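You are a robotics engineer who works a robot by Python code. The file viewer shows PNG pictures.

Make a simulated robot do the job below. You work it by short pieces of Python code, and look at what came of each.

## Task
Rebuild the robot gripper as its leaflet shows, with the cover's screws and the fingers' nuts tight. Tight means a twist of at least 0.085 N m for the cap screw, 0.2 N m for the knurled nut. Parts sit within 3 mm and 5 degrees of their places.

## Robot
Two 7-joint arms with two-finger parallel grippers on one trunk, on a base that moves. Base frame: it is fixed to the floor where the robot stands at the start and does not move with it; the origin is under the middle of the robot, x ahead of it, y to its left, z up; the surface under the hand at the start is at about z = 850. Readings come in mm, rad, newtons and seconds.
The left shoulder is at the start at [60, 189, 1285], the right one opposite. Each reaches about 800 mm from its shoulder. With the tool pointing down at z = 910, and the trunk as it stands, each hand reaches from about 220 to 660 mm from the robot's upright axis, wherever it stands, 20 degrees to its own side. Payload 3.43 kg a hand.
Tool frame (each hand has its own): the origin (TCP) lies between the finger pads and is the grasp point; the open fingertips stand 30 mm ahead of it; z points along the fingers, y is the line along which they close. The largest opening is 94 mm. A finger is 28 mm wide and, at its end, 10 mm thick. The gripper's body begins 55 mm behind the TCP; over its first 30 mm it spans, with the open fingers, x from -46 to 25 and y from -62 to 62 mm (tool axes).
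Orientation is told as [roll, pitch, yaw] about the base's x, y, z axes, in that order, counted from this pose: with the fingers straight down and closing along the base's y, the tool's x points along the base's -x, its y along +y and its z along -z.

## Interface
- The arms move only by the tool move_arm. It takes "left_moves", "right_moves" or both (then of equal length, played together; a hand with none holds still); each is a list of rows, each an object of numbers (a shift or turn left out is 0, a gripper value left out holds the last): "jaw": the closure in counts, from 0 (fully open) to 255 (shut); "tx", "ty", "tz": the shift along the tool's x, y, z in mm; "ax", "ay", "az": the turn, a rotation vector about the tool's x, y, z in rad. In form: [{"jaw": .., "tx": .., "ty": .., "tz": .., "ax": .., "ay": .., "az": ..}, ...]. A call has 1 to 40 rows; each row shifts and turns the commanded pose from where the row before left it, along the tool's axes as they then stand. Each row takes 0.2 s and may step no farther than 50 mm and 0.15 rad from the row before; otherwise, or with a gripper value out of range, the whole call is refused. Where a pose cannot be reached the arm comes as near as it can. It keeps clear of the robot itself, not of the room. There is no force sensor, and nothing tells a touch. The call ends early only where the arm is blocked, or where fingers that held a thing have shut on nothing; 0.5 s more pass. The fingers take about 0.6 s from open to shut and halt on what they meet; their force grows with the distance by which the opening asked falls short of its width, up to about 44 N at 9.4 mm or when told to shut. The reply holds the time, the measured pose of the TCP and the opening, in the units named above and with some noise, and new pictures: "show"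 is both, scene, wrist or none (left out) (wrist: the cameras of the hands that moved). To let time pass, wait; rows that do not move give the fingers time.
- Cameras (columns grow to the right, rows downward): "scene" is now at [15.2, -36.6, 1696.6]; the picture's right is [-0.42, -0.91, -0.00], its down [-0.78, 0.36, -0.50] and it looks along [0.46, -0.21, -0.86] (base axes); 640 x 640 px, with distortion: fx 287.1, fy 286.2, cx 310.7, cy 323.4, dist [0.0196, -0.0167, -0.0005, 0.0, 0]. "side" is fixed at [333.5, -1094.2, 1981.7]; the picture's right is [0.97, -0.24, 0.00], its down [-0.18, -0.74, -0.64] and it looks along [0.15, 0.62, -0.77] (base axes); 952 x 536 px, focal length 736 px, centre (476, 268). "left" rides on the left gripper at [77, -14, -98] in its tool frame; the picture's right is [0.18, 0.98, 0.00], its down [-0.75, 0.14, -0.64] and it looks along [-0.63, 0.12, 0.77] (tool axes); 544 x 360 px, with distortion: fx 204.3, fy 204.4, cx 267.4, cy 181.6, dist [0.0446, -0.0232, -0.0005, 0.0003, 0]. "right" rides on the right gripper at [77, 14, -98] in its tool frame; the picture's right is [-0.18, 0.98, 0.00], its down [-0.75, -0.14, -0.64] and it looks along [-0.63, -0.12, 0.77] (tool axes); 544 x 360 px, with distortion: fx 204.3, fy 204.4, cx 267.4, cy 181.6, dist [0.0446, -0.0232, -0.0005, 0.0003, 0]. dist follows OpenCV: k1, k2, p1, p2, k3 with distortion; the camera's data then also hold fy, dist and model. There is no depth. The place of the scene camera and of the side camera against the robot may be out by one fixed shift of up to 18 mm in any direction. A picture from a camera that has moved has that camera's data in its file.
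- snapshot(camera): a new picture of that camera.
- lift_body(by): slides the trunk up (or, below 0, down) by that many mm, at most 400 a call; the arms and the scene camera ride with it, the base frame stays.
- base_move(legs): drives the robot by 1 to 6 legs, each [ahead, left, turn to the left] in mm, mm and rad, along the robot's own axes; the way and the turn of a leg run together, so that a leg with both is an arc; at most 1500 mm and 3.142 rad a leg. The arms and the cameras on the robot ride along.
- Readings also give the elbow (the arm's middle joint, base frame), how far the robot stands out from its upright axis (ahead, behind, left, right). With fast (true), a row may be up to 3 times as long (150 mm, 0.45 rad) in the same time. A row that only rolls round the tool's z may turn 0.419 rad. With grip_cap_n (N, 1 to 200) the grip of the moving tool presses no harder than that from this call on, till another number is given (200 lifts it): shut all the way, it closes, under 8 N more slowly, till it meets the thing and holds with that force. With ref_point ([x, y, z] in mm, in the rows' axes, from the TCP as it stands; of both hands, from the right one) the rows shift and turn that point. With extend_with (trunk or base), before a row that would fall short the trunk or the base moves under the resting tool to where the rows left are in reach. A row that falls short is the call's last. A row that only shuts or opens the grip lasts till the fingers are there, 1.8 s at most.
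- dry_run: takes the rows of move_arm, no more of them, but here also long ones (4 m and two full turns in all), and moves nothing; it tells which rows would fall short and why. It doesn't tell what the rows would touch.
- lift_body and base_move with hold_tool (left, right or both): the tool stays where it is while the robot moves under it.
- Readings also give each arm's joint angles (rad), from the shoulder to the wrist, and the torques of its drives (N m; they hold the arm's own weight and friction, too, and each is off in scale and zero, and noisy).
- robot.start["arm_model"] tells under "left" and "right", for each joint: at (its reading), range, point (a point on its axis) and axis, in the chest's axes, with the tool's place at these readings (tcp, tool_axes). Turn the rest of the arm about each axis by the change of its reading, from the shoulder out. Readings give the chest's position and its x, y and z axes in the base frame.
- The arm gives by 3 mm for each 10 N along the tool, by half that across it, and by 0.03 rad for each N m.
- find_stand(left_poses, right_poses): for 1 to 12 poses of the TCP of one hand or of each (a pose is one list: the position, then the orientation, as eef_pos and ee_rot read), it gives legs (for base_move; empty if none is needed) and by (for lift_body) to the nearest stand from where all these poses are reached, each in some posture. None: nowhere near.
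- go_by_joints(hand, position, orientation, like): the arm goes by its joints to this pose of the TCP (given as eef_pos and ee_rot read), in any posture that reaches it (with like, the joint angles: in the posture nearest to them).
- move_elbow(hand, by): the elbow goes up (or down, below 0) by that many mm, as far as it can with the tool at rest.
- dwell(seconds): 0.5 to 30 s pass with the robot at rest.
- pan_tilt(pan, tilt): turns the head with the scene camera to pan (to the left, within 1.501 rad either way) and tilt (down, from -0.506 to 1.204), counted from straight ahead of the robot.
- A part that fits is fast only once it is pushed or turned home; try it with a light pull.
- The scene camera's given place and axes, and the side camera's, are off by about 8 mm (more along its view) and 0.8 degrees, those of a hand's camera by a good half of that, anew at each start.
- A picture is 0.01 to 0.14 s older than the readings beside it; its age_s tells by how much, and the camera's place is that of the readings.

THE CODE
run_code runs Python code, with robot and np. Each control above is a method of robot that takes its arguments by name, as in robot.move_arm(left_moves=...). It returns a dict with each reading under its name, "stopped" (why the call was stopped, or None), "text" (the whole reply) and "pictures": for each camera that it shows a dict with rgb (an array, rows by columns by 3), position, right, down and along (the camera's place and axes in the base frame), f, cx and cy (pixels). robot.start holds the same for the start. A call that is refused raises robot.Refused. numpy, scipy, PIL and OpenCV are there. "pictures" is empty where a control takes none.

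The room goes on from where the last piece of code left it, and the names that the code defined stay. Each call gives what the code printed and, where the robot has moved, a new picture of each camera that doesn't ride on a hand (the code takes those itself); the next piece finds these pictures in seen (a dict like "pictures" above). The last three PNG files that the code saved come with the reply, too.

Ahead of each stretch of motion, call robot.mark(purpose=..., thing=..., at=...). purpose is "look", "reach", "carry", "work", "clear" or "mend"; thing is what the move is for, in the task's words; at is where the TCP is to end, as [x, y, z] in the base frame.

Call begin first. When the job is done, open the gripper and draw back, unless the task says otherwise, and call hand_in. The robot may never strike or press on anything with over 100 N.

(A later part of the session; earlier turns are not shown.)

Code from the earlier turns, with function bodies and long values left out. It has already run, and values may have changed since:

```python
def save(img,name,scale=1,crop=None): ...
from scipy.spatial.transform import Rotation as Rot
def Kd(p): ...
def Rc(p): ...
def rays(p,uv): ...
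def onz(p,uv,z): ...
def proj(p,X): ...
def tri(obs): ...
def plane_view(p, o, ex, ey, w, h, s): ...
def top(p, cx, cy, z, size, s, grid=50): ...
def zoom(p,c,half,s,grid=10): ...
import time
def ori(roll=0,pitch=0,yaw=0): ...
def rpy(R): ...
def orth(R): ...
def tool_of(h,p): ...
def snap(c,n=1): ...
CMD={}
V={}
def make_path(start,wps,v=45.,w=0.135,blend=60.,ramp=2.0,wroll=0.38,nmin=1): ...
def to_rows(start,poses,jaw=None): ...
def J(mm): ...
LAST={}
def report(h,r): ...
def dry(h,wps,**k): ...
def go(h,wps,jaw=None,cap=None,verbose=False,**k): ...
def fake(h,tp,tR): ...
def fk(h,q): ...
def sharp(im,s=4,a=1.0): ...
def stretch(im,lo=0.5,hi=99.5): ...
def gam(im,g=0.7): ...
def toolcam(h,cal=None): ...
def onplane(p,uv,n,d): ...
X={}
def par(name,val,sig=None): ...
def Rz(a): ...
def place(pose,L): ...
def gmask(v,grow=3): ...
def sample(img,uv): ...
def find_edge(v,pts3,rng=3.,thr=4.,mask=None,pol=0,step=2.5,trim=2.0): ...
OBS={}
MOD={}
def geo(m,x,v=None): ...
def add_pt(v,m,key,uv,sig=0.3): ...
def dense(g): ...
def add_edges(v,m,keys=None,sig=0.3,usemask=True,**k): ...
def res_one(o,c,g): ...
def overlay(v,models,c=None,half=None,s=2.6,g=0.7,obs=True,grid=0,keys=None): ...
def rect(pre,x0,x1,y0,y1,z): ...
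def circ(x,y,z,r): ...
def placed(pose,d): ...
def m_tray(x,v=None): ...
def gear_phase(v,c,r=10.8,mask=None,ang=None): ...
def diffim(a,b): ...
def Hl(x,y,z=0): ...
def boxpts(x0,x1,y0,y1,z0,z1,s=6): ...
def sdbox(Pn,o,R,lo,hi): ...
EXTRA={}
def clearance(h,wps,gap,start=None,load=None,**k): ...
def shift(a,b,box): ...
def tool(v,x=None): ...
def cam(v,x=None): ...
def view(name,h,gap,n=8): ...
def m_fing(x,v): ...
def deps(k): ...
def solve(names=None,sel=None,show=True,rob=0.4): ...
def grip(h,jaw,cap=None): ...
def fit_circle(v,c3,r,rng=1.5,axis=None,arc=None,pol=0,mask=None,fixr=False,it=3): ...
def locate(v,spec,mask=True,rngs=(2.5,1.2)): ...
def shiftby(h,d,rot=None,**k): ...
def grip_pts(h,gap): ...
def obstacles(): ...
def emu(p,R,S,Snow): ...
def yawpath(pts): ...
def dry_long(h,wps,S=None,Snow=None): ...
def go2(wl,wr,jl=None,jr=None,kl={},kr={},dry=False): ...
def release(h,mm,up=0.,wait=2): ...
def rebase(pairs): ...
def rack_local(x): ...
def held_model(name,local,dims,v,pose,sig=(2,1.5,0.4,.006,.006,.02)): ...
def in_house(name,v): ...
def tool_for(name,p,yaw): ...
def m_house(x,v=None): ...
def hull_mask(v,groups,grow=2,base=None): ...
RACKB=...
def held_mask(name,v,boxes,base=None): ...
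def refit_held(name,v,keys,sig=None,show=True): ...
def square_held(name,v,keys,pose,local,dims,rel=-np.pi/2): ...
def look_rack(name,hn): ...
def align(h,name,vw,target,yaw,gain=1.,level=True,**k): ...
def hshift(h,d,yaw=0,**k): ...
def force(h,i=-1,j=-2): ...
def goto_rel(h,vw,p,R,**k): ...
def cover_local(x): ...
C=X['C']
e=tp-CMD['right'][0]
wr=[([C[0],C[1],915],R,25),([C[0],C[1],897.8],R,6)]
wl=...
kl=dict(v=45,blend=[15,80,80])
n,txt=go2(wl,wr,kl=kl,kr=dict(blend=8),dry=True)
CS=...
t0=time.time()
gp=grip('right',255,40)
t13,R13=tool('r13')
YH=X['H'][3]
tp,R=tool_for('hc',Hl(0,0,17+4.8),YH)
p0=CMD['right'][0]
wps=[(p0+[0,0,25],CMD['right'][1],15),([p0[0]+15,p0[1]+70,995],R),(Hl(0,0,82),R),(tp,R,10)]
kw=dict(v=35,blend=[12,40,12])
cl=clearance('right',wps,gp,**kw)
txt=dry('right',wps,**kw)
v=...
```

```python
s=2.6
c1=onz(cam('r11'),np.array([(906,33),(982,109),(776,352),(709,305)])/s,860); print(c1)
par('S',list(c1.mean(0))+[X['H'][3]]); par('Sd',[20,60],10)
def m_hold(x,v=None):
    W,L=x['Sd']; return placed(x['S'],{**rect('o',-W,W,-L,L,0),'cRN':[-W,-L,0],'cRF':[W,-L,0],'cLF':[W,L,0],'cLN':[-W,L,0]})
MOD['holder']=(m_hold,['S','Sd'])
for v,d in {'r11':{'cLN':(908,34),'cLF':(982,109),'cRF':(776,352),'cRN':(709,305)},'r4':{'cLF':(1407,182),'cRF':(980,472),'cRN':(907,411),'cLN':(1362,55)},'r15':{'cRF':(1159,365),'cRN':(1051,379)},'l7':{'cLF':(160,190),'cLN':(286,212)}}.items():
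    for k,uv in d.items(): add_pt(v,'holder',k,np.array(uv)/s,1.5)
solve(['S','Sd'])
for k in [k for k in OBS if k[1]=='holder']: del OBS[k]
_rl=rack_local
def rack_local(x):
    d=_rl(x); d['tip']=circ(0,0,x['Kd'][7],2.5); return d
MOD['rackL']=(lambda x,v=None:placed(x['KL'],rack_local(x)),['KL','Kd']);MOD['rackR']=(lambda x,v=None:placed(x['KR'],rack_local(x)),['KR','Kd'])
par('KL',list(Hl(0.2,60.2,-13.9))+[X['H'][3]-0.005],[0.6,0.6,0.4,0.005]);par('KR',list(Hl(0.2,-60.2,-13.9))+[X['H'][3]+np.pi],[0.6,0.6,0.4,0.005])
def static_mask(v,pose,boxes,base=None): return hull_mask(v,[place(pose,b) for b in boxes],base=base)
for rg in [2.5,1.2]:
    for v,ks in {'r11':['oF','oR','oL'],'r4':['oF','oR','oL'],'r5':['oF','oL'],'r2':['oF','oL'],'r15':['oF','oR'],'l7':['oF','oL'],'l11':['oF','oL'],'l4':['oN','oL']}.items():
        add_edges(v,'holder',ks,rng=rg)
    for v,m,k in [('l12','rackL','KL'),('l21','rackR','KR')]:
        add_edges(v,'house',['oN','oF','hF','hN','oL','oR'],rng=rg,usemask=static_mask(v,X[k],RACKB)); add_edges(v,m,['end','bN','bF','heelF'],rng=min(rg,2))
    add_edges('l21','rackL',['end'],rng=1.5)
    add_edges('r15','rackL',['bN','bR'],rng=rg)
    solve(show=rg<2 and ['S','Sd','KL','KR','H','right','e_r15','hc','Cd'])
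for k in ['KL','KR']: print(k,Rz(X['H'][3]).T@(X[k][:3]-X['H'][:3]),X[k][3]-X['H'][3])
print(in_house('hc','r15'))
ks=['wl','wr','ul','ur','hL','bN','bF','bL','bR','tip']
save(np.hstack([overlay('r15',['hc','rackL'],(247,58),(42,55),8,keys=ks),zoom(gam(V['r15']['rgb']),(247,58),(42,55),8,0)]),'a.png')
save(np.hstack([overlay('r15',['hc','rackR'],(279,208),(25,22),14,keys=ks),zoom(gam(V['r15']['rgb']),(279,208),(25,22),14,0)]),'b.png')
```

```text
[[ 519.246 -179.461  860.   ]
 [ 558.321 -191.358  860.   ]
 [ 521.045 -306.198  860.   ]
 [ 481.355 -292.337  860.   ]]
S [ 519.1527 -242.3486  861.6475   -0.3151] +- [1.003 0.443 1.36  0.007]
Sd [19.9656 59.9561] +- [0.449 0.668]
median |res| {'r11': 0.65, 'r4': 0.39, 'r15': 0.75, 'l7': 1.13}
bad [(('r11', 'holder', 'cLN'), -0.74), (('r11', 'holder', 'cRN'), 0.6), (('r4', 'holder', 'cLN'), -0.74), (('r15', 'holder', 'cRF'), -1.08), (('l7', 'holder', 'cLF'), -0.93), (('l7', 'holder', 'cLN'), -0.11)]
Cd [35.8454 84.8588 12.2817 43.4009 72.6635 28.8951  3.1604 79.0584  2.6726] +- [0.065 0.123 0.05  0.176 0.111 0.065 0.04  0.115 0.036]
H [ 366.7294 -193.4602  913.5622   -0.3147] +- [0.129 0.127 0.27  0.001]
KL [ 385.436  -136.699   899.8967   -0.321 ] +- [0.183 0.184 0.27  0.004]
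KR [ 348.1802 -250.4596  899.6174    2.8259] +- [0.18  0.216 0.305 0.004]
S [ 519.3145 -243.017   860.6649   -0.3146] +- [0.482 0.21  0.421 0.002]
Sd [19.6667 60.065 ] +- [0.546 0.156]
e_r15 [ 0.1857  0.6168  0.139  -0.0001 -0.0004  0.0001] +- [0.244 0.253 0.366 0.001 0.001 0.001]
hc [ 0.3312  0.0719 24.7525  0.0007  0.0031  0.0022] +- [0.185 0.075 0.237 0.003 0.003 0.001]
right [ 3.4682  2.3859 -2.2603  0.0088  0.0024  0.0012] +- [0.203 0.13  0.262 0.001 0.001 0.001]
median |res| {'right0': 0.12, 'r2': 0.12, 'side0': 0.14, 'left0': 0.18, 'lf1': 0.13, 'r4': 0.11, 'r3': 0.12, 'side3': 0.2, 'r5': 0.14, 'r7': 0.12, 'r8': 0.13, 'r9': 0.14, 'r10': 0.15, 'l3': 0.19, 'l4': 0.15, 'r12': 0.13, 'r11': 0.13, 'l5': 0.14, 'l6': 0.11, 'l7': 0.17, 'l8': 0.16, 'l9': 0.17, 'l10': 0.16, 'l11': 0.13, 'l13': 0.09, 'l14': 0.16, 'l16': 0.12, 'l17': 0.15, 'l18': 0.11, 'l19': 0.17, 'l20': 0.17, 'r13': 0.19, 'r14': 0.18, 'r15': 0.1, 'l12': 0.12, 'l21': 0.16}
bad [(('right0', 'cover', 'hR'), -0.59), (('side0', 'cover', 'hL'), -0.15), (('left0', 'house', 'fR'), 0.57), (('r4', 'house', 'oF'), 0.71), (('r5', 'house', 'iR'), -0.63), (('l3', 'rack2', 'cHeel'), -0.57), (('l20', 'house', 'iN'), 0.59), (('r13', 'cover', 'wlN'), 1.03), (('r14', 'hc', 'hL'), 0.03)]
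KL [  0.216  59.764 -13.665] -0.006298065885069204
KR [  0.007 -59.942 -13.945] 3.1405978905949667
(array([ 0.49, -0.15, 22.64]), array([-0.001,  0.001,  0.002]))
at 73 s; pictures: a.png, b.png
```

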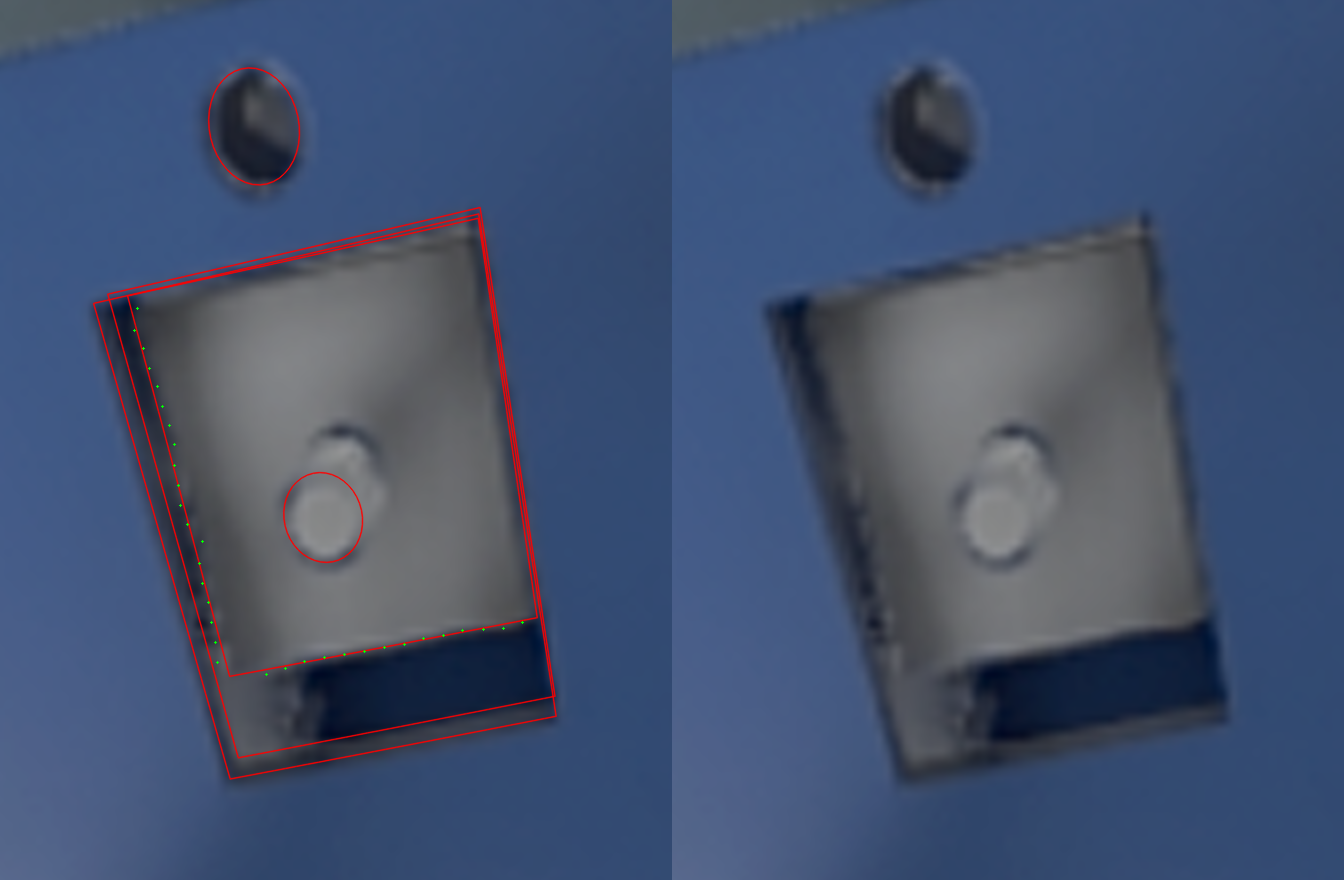

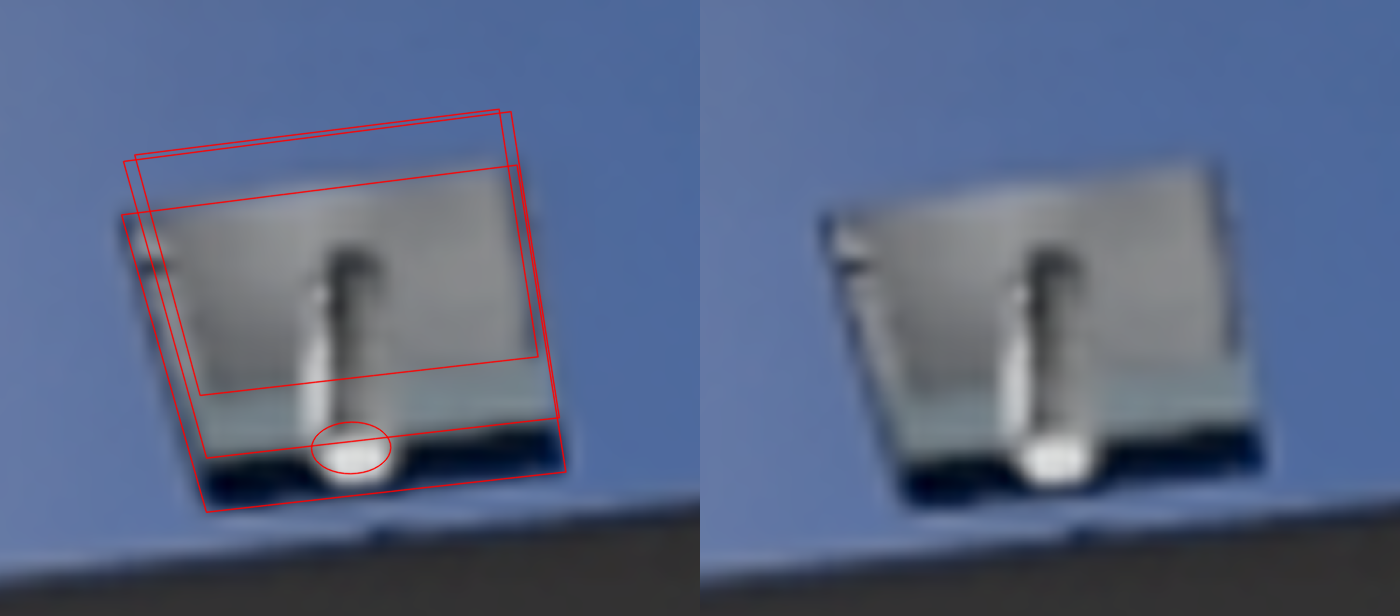

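```python
def look_cover(name,ks=['bN','bR','tip']):
    v=view(name,'right',LAST['r']['right_finger_gap']); locate(v,{'holder':['oF','oR'],'rackL':[k for k in ks if k!='bN']},rngs=(2.5,)); locate(v,{'holder':['oF','oR'],'rackL':ks},rngs=(1.2,))
    q,a=in_house('hc',v); print('  cover top in housing',q,a*1000); return v,q,a
def show_cover(v):
    save(np.hstack([zoom(gam(V[v]['rgb']),(247,58),(42,55),8,0),overlay(v,['hc','rackL'],(247,58),(42,55),8,keys=ks),zoom(gam(V[v]['rgb']),(279,208),(22,40),11,0)]),'a.png')
hshift('right',[-0.5,0.1,-3],yaw=-0.002,v=2,verbose=True)
v,q,a=look_cover('r16')
if abs(q[0])<0.6 and abs(q[1])<0.7:
    hshift('right',[-q[0],-0.1-q[1],15.3-q[2]],v=2,verbose=True); force('right')
    v,q,a=look_cover('r17',['bR','tip'])
show_cover(v)
```

```text
right t=73.5 at [ 366.1 -194.5  959.1] rpy [-0.002 -0.004 -1.882] err [ 0.1  -1.25  1.9 ] rot [-0.     0.002  0.004] gap 71.8 stopped=None
  q [-0.613, 0.567, 0.749, 1.81, -0.075, 0.016, 1.775] tau [-1.37, -9.23, -5.45, -0.12, 0.19, -0.05, 0.07]
  r16: true [ 365.89 -193.72  958.1 ] -cmd [-0.08 -0.44  0.88] rot [1.108 2.652 4.608] e [-0.18  0.81 -1.02] eef-true [-1.39  0.12 -1.2 ] res 0.11
  r16: true [ 365.88 -193.73  958.05] -cmd [-0.08 -0.45  0.84] rot [1.168 2.505 4.691] e [-0.18  0.8  -1.06] eef-true [-1.38  0.13 -1.15] res 0.10
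  cover top in housing [-0.709 -0.256 19.734] [0.368 3.153 2.853]
at 74 s; pictures: scene, side, a.png
```

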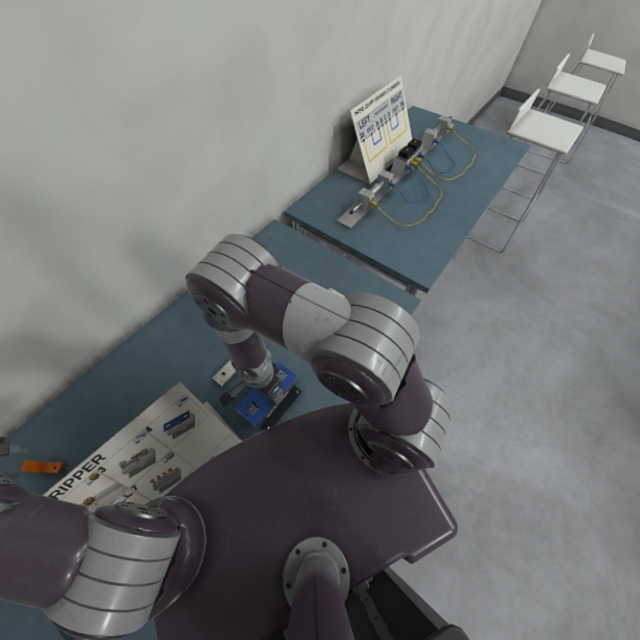

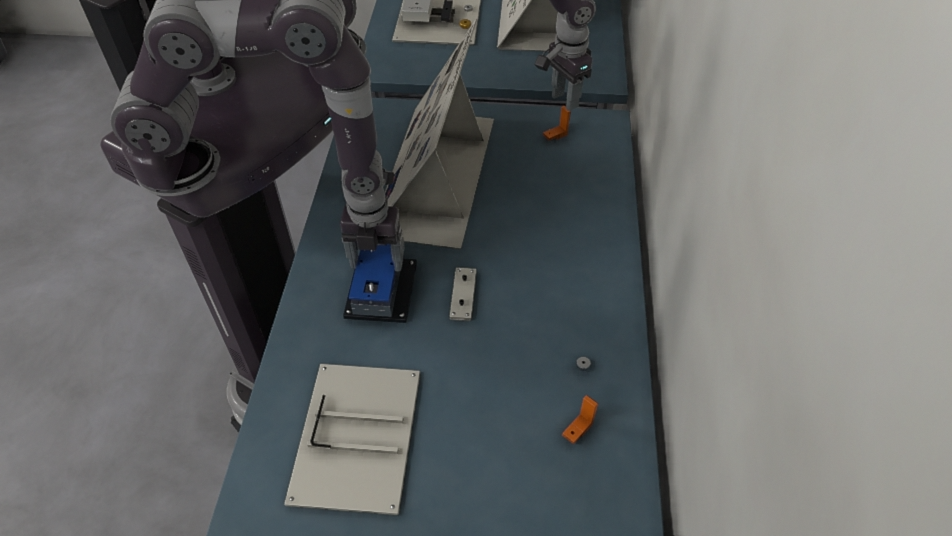

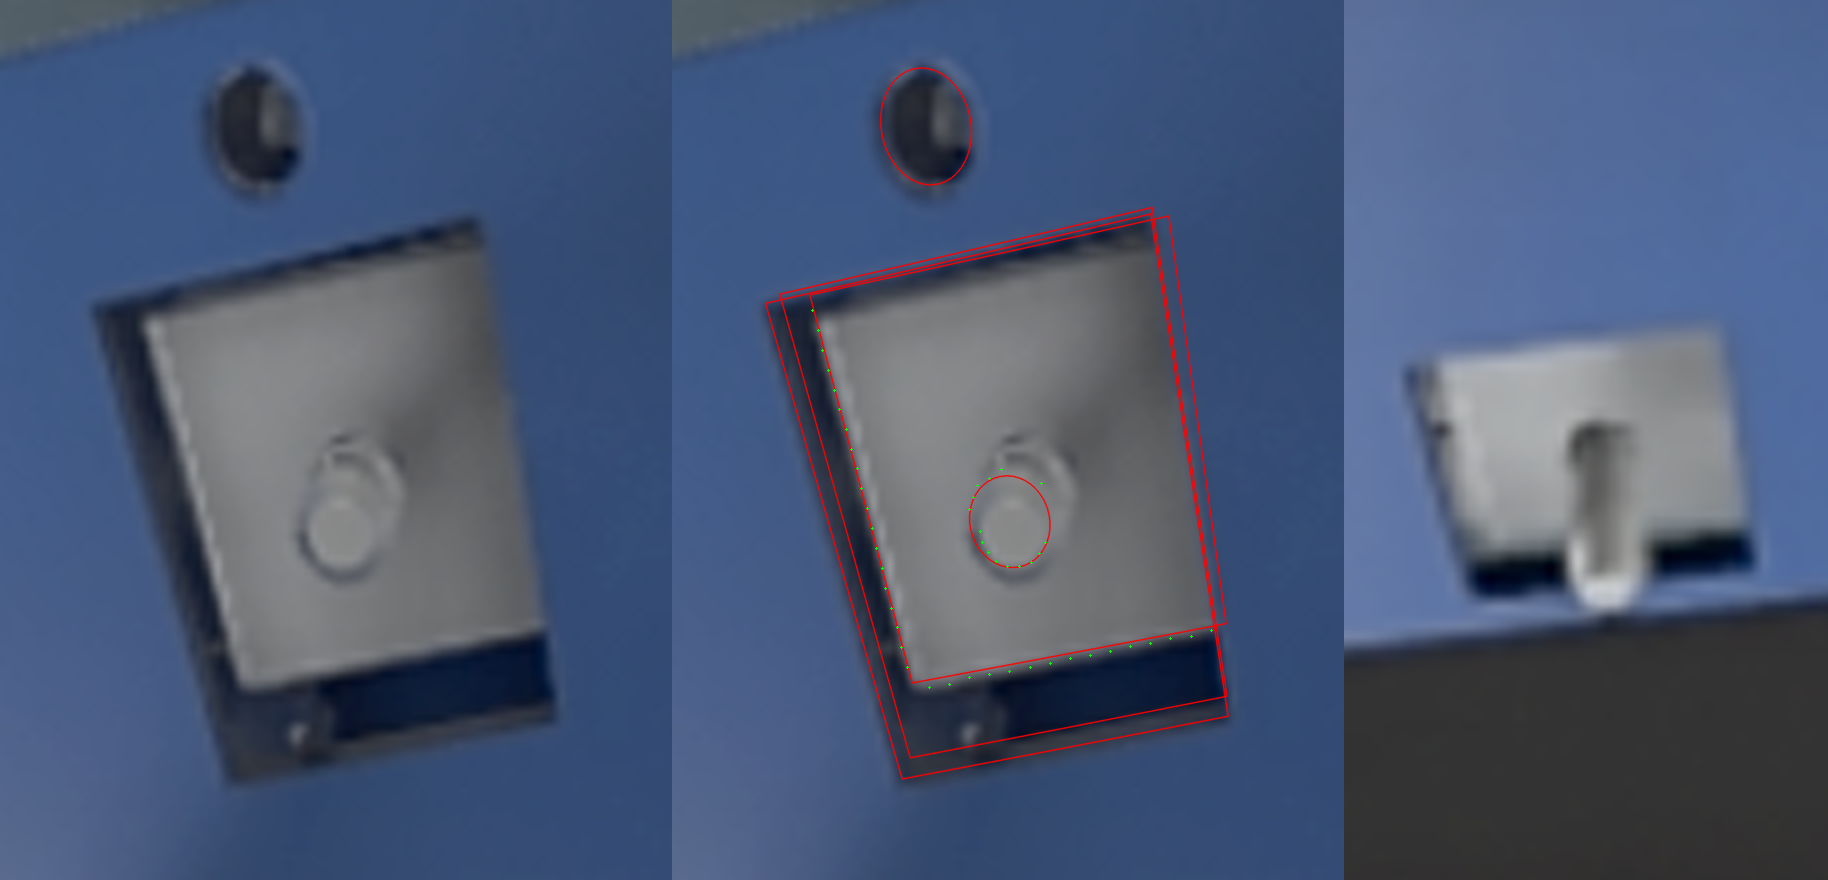

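```python
p,R=CMD['right']; Q=Rz(X['H'][3])
go('right',[(p+Q@[0.55,0,-0.8],R,1.0),(p+Q@[0.55,0,-4.0],R,1.6)],blend=0.2,verbose=True); force('right')
v,q,a=look_cover('r17',['bR','tip','bN']); show_cover(v)
```

```text
right t=74.8 at [ 366.9 -195.   956.8] rpy [ 0.004 -0.002 -1.881] err [ 0.42 -1.54  3.6 ] rot [-0.    -0.004  0.005] gap 71.8 stopped=None
  q [-0.613, 0.56, 0.764, 1.796, -0.087, 0.016, 1.787] tau [-1.64, -5.95, -4.29, -0.95, 0.3, -0.45, 0.08]
  force on hand (housing axes) [-3.3 -1.4 13.5] Tz 0.024
  r17: true [ 366.17 -193.45  957.12] -cmd [-0.33  0.    3.9 ] rot [-0.789 -4.367  4.495] e [-0.74  1.54  0.3 ] eef-true [-1.27  0.25 -0.42] res 0.09
  r17: true [ 366.   -193.47  957.38] -cmd [-0.49 -0.01  4.16] rot [-0.152 -4.231  4.912] e [-0.91  1.53  0.56] eef-true [-1.1   0.27 -0.68] res 0.14
  cover top in housing [-0.51   0.055 19.061] [ 1.194 -3.662  3.071]
at 75 s; pictures: scene, side, a.png
```

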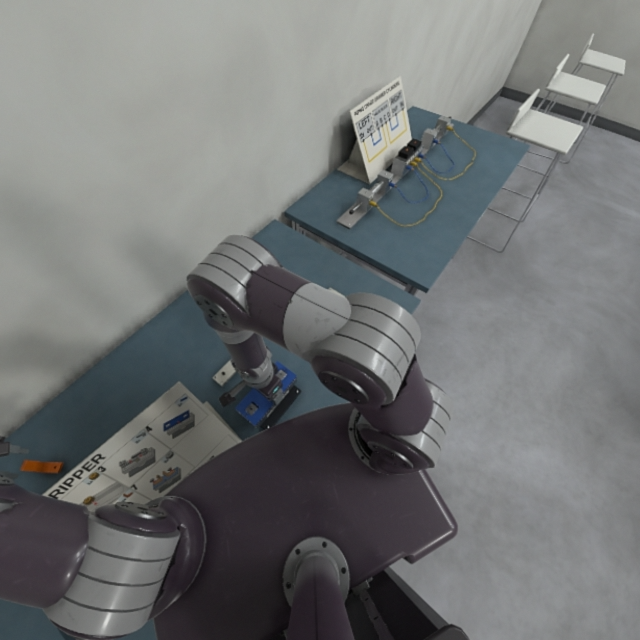

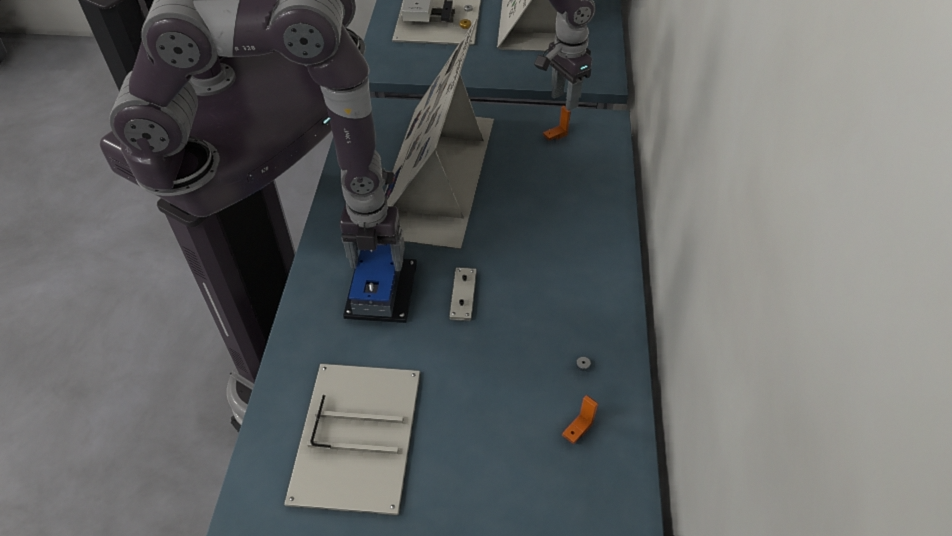

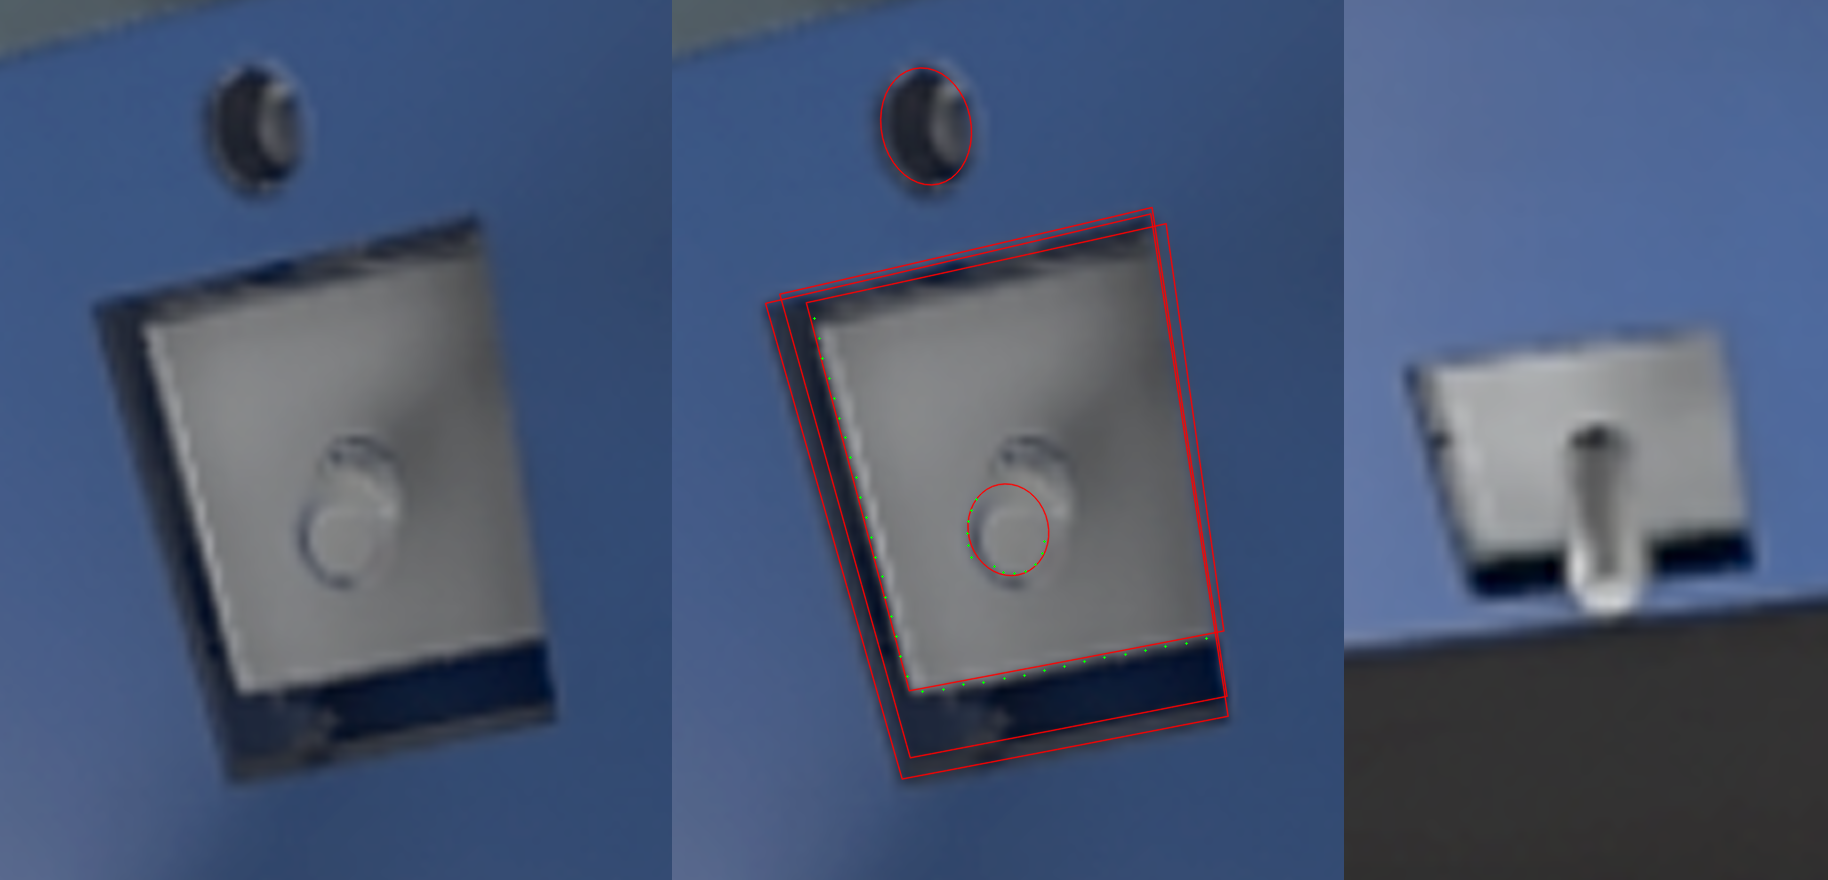

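```python
hshift('right',[0.5,0,1.8],yaw=-0.005,v=1.2,verbose=True); force('right',-1,-3)
v,q,a=look_cover('r18',['bR','tip','bN']); show_cover(v)
```

```text
right t=75.9 at [ 366.9 -194.7  954.8] rpy [ 0.001 -0.004 -1.888] err [-0.04 -1.09 -0.21] rot [-0.001 -0.     0.002] gap 71.8 stopped=None
  q [-0.616, 0.564, 0.775, 1.78, -0.089, 0.019, 1.799] tau [-1.43, -9.19, -5.71, -0.21, 0.32, -0.18, 0.1]
  force on hand (housing axes) [-0.1 -0.4  0.1] Tz 0.043
  r18: true [ 367.03 -193.86  955.81] -cmd [ 0.06 -0.25  0.79] rot [-0.577 -2.483  3.999] e [0.1  0.84 1.  ] eef-true [-1.03 -0.64 -2.21] res 0.26
  r18: true [ 367.07 -193.87  955.73] -cmd [ 0.1  -0.27  0.71] rot [-0.406 -2.584  4.324] e [0.14 0.83 0.92] eef-true [-1.07 -0.63 -2.13] res 0.22
  cover top in housing [ 0.593 -0.024 17.412] [ 0.457 -2.172 -2.515]
at 76 s; pictures: scene, side, a.png
```

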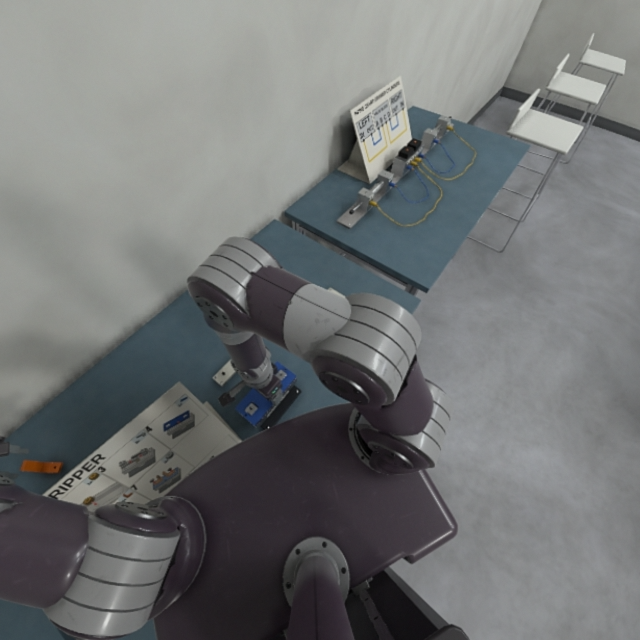

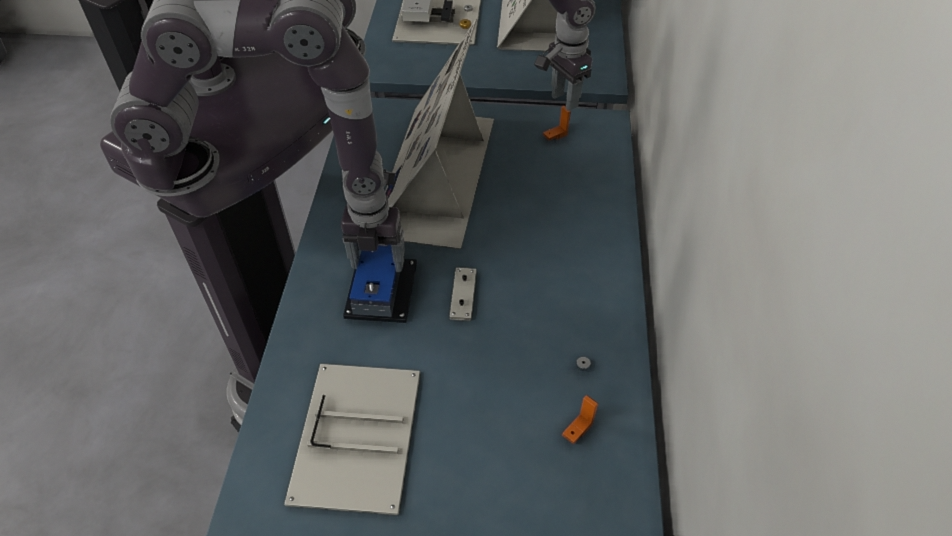

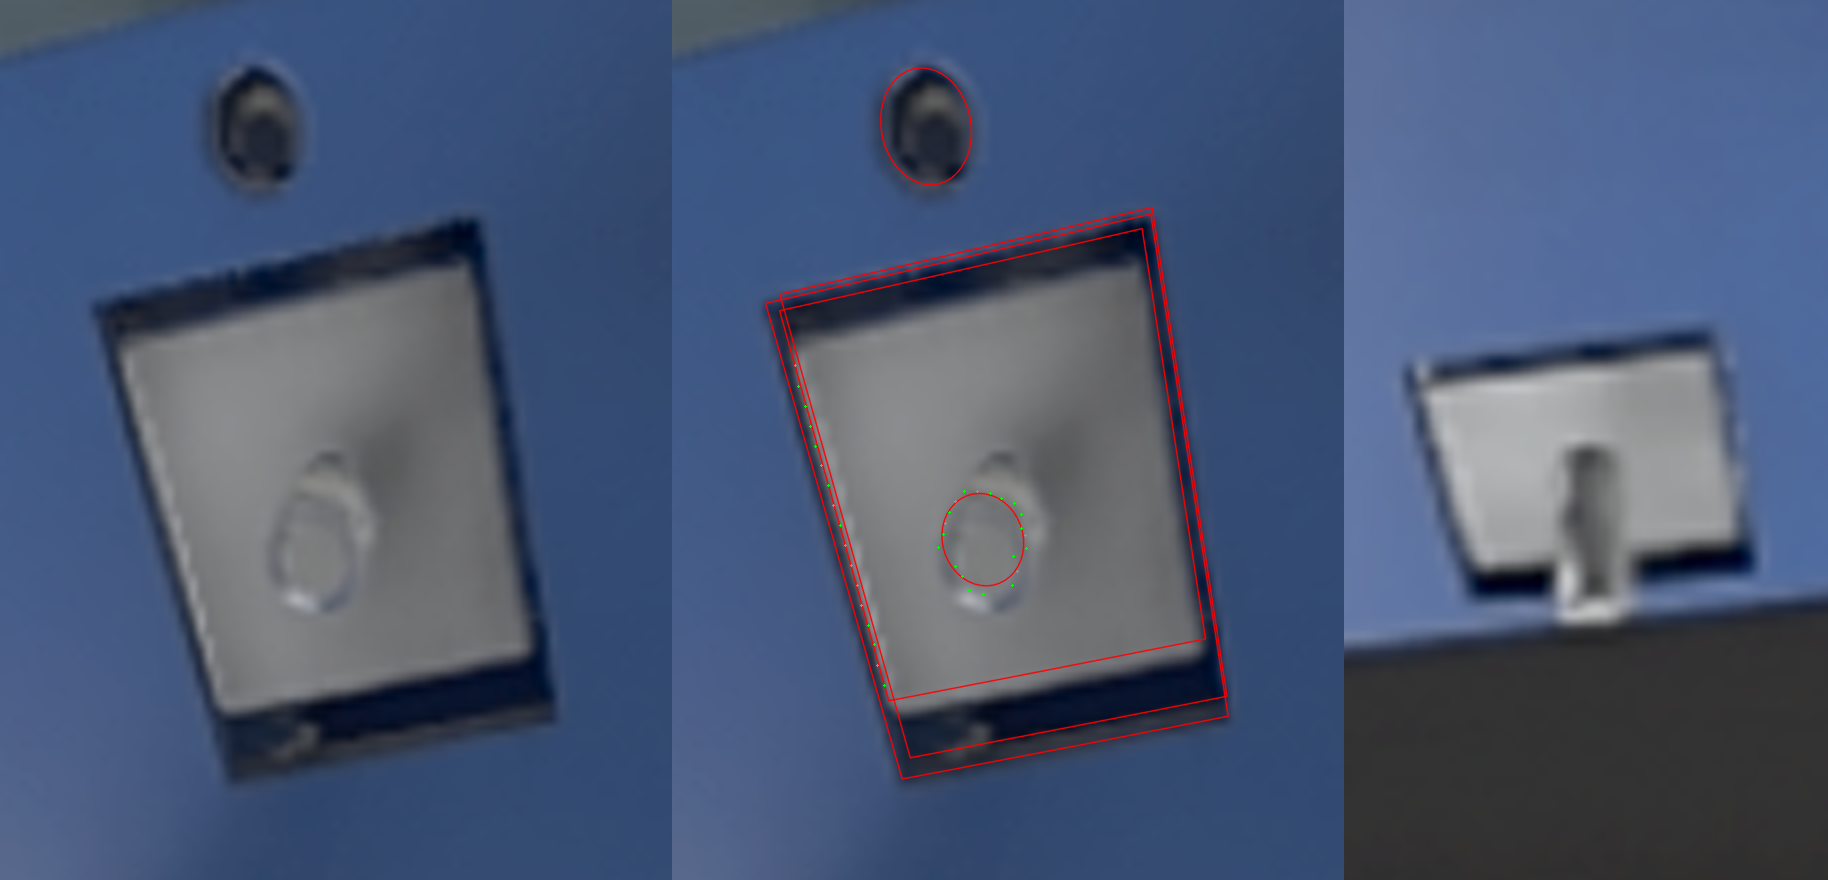

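```python
OBS.pop(('r18','rackL','tip'),None)
locate('r18',{'holder':['oF','oR'],'rackL':['bR','bL','bN','bF']},rngs=(5,2.5,1.5)); q,a=in_house('hc','r18'); print(q,a*1000)
rr=solve(['e_r18'],sel=lambda k:k[0]=='r18',show=False); print({k[1:]:round(float(np.median(x)),2) for k,x in rr.items()})
save(overlay('r18',['hc','rackL','holder'],keys=ks+['o']),'a.png')
```

```text
r18: true [ 367.63 -192.85  956.04] -cmd [0.66 0.75 1.02] rot [-1.212 -0.945  1.893] e [0.7  1.85 1.23] eef-true [-1.63 -1.65 -2.44] res 0.13
[ 0.782  1.09  17.721] [-0.821 -0.87  -4.945]
{('holder', 'oF'): -0.0, ('holder', 'oR'): 0.02, ('rackL', 'bN'): 0.41, ('rackL', 'bF'): 0.27, ('rackL', 'bR'): 0.04, ('rackL', 'bL'): 1.24}
at 76 s; pictures: a.png
```

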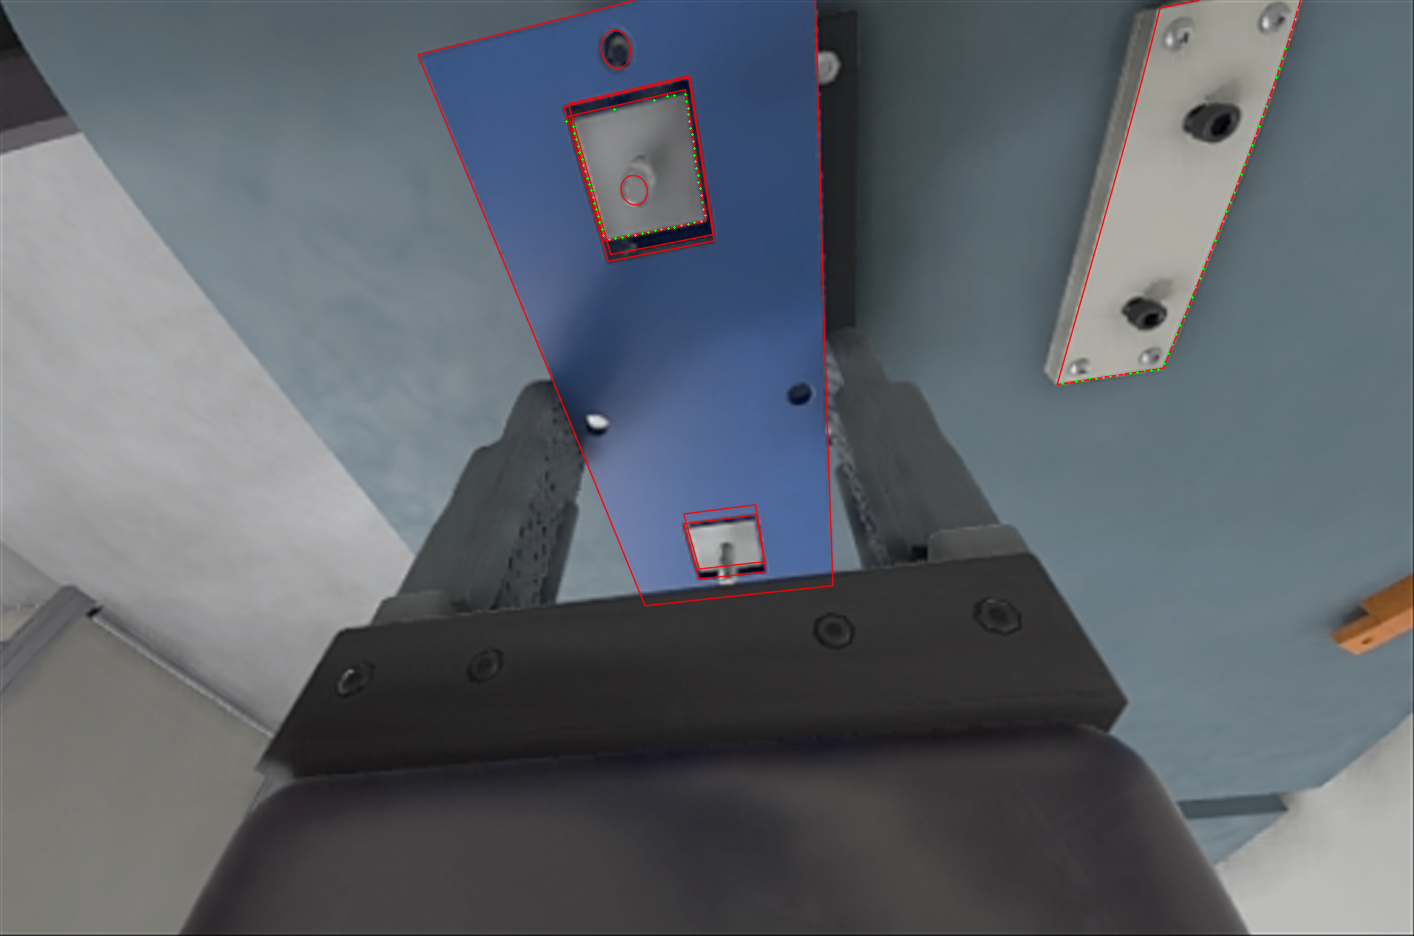

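```python
def look_cover(name):
    v=view(name,'right',LAST['r']['right_finger_gap']); locate(v,{'holder':['oF','oR'],'rackL':['bR','bL','bN','bF']},rngs=(4,2.5,1.5))
    q,a=in_house('hc',v); print('  cover top in housing',q,a*1000); return v,q,a
X['Hd'][7]=4.8
def show_cover(v):
    save(np.hstack([overlay(v,['hc','rackL','house'],(247,62),(42,58),8,keys=['bN','bF','bL','bR','dL']),zoom(gam(V[v]['rgb']),(279,208),(22,42.2),11,0)[:928]]),'a.png')
hshift('right',[-0.55,-0.75,-6],yaw=0.004,v=2.5,verbose=True); force('right')
v,q,a=look_cover('r19'); show_cover(v)
```

```text
right t=76.9 at [ 366.8 -194.6  948.7] rpy [ 0.    -0.004 -1.889] err [ 0.54 -0.49 -0.32] rot [-0.001  0.    -0.002] gap 71.8 stopped=None
  q [-0.611, 0.574, 0.792, 1.759, -0.098, 0.014, 1.803] tau [-1.96, -8.78, -5.45, 0.43, 0.39, -0.04, 0.06]
  force on hand (housing axes) [ 1.6 -1.6 -0.6] Tz -0.026
  r19: true [ 366.56 -193.72  948.94] -cmd [ 0.35  0.43 -0.07] rot [-1.193 -0.206 -2.71 ] e [-0.2   0.91  0.25] eef-true [-0.66 -2.18 -0.84] res 0.10
  cover top in housing [ 0.015 -0.075 10.628] [-1.037 -0.16  -5.549]
at 77 s; pictures: scene, side, a.png
```

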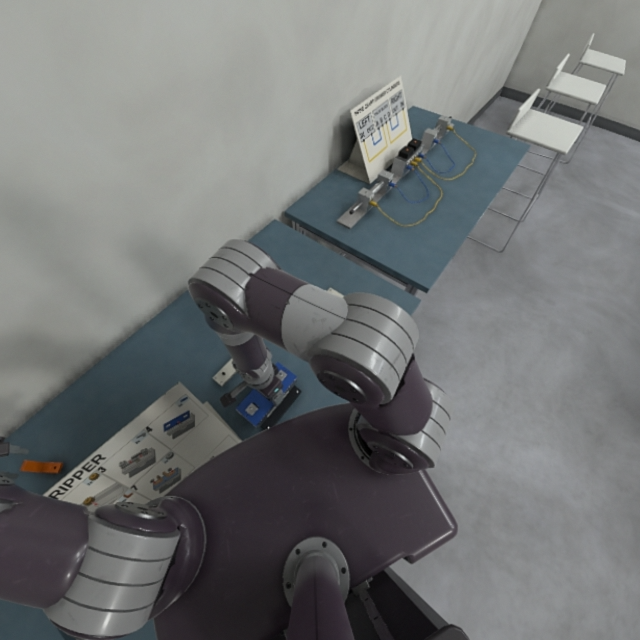

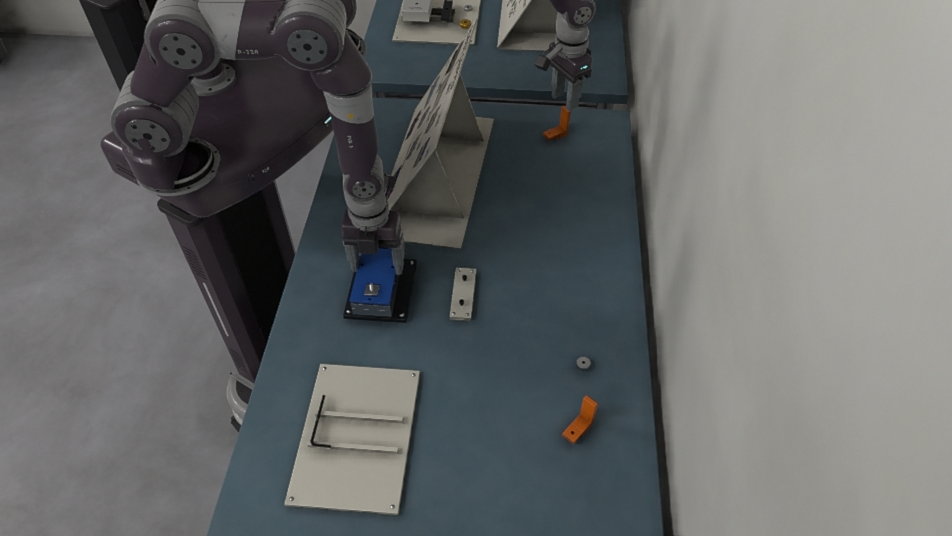

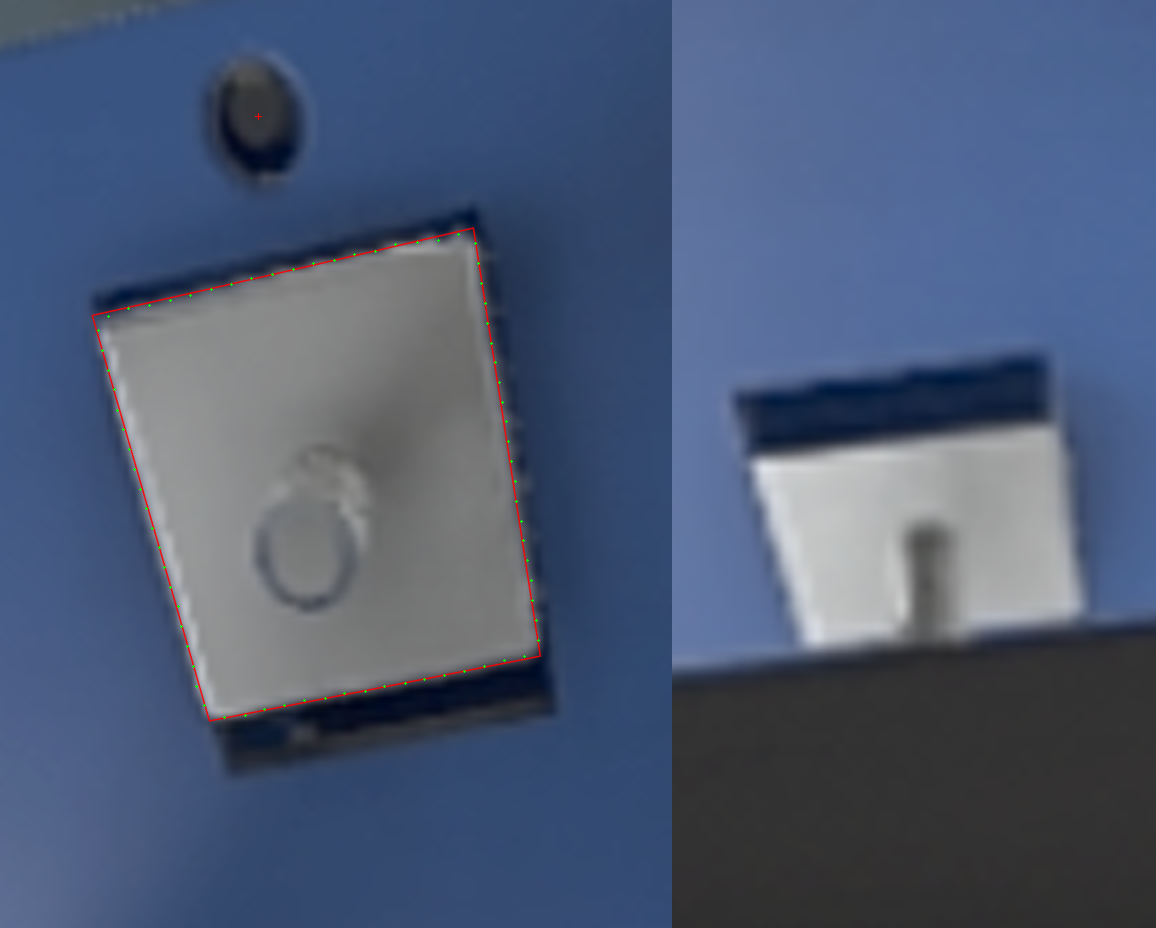

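```python
hshift('right',[0,0.1,-7.8],yaw=0.004,v=2.5,verbose=True); force('right')
v,q,a=look_cover('r20'); show_cover(v)
V['sd']=snap('side',6); save(zoom(gam(V['sd']['rgb']),(378,285),(40,45),10),'b.png')
```

```text
right t=78.3 at [ 366.8 -193.9  945.4] rpy [-0.    -0.002 -1.881] err [0.58 0.15 4.21] rot [0.002 0.    0.002] gap 71.7 stopped=None
  q [-0.611, 0.592, 0.791, 1.752, -0.099, 0.005, 1.796] tau [-2.02, -6.27, -3.85, 0.57, 0.3, 0.04, 0.03]
  force on hand (housing axes) [-0.7 -0.1  8.8] Tz -0.038
  r20: true [ 366.68 -193.55  944.83] -cmd [0.44 0.5  3.62] rot [0.611 0.031 0.977] e [-0.14  0.35 -0.59] eef-true [-0.58 -1.95  0.07] res 0.10
  cover top in housing [0.054 0.167 6.516] [0.602 0.627 2.139]
at 78 s; pictures: scene, side, a.png, b.png
```

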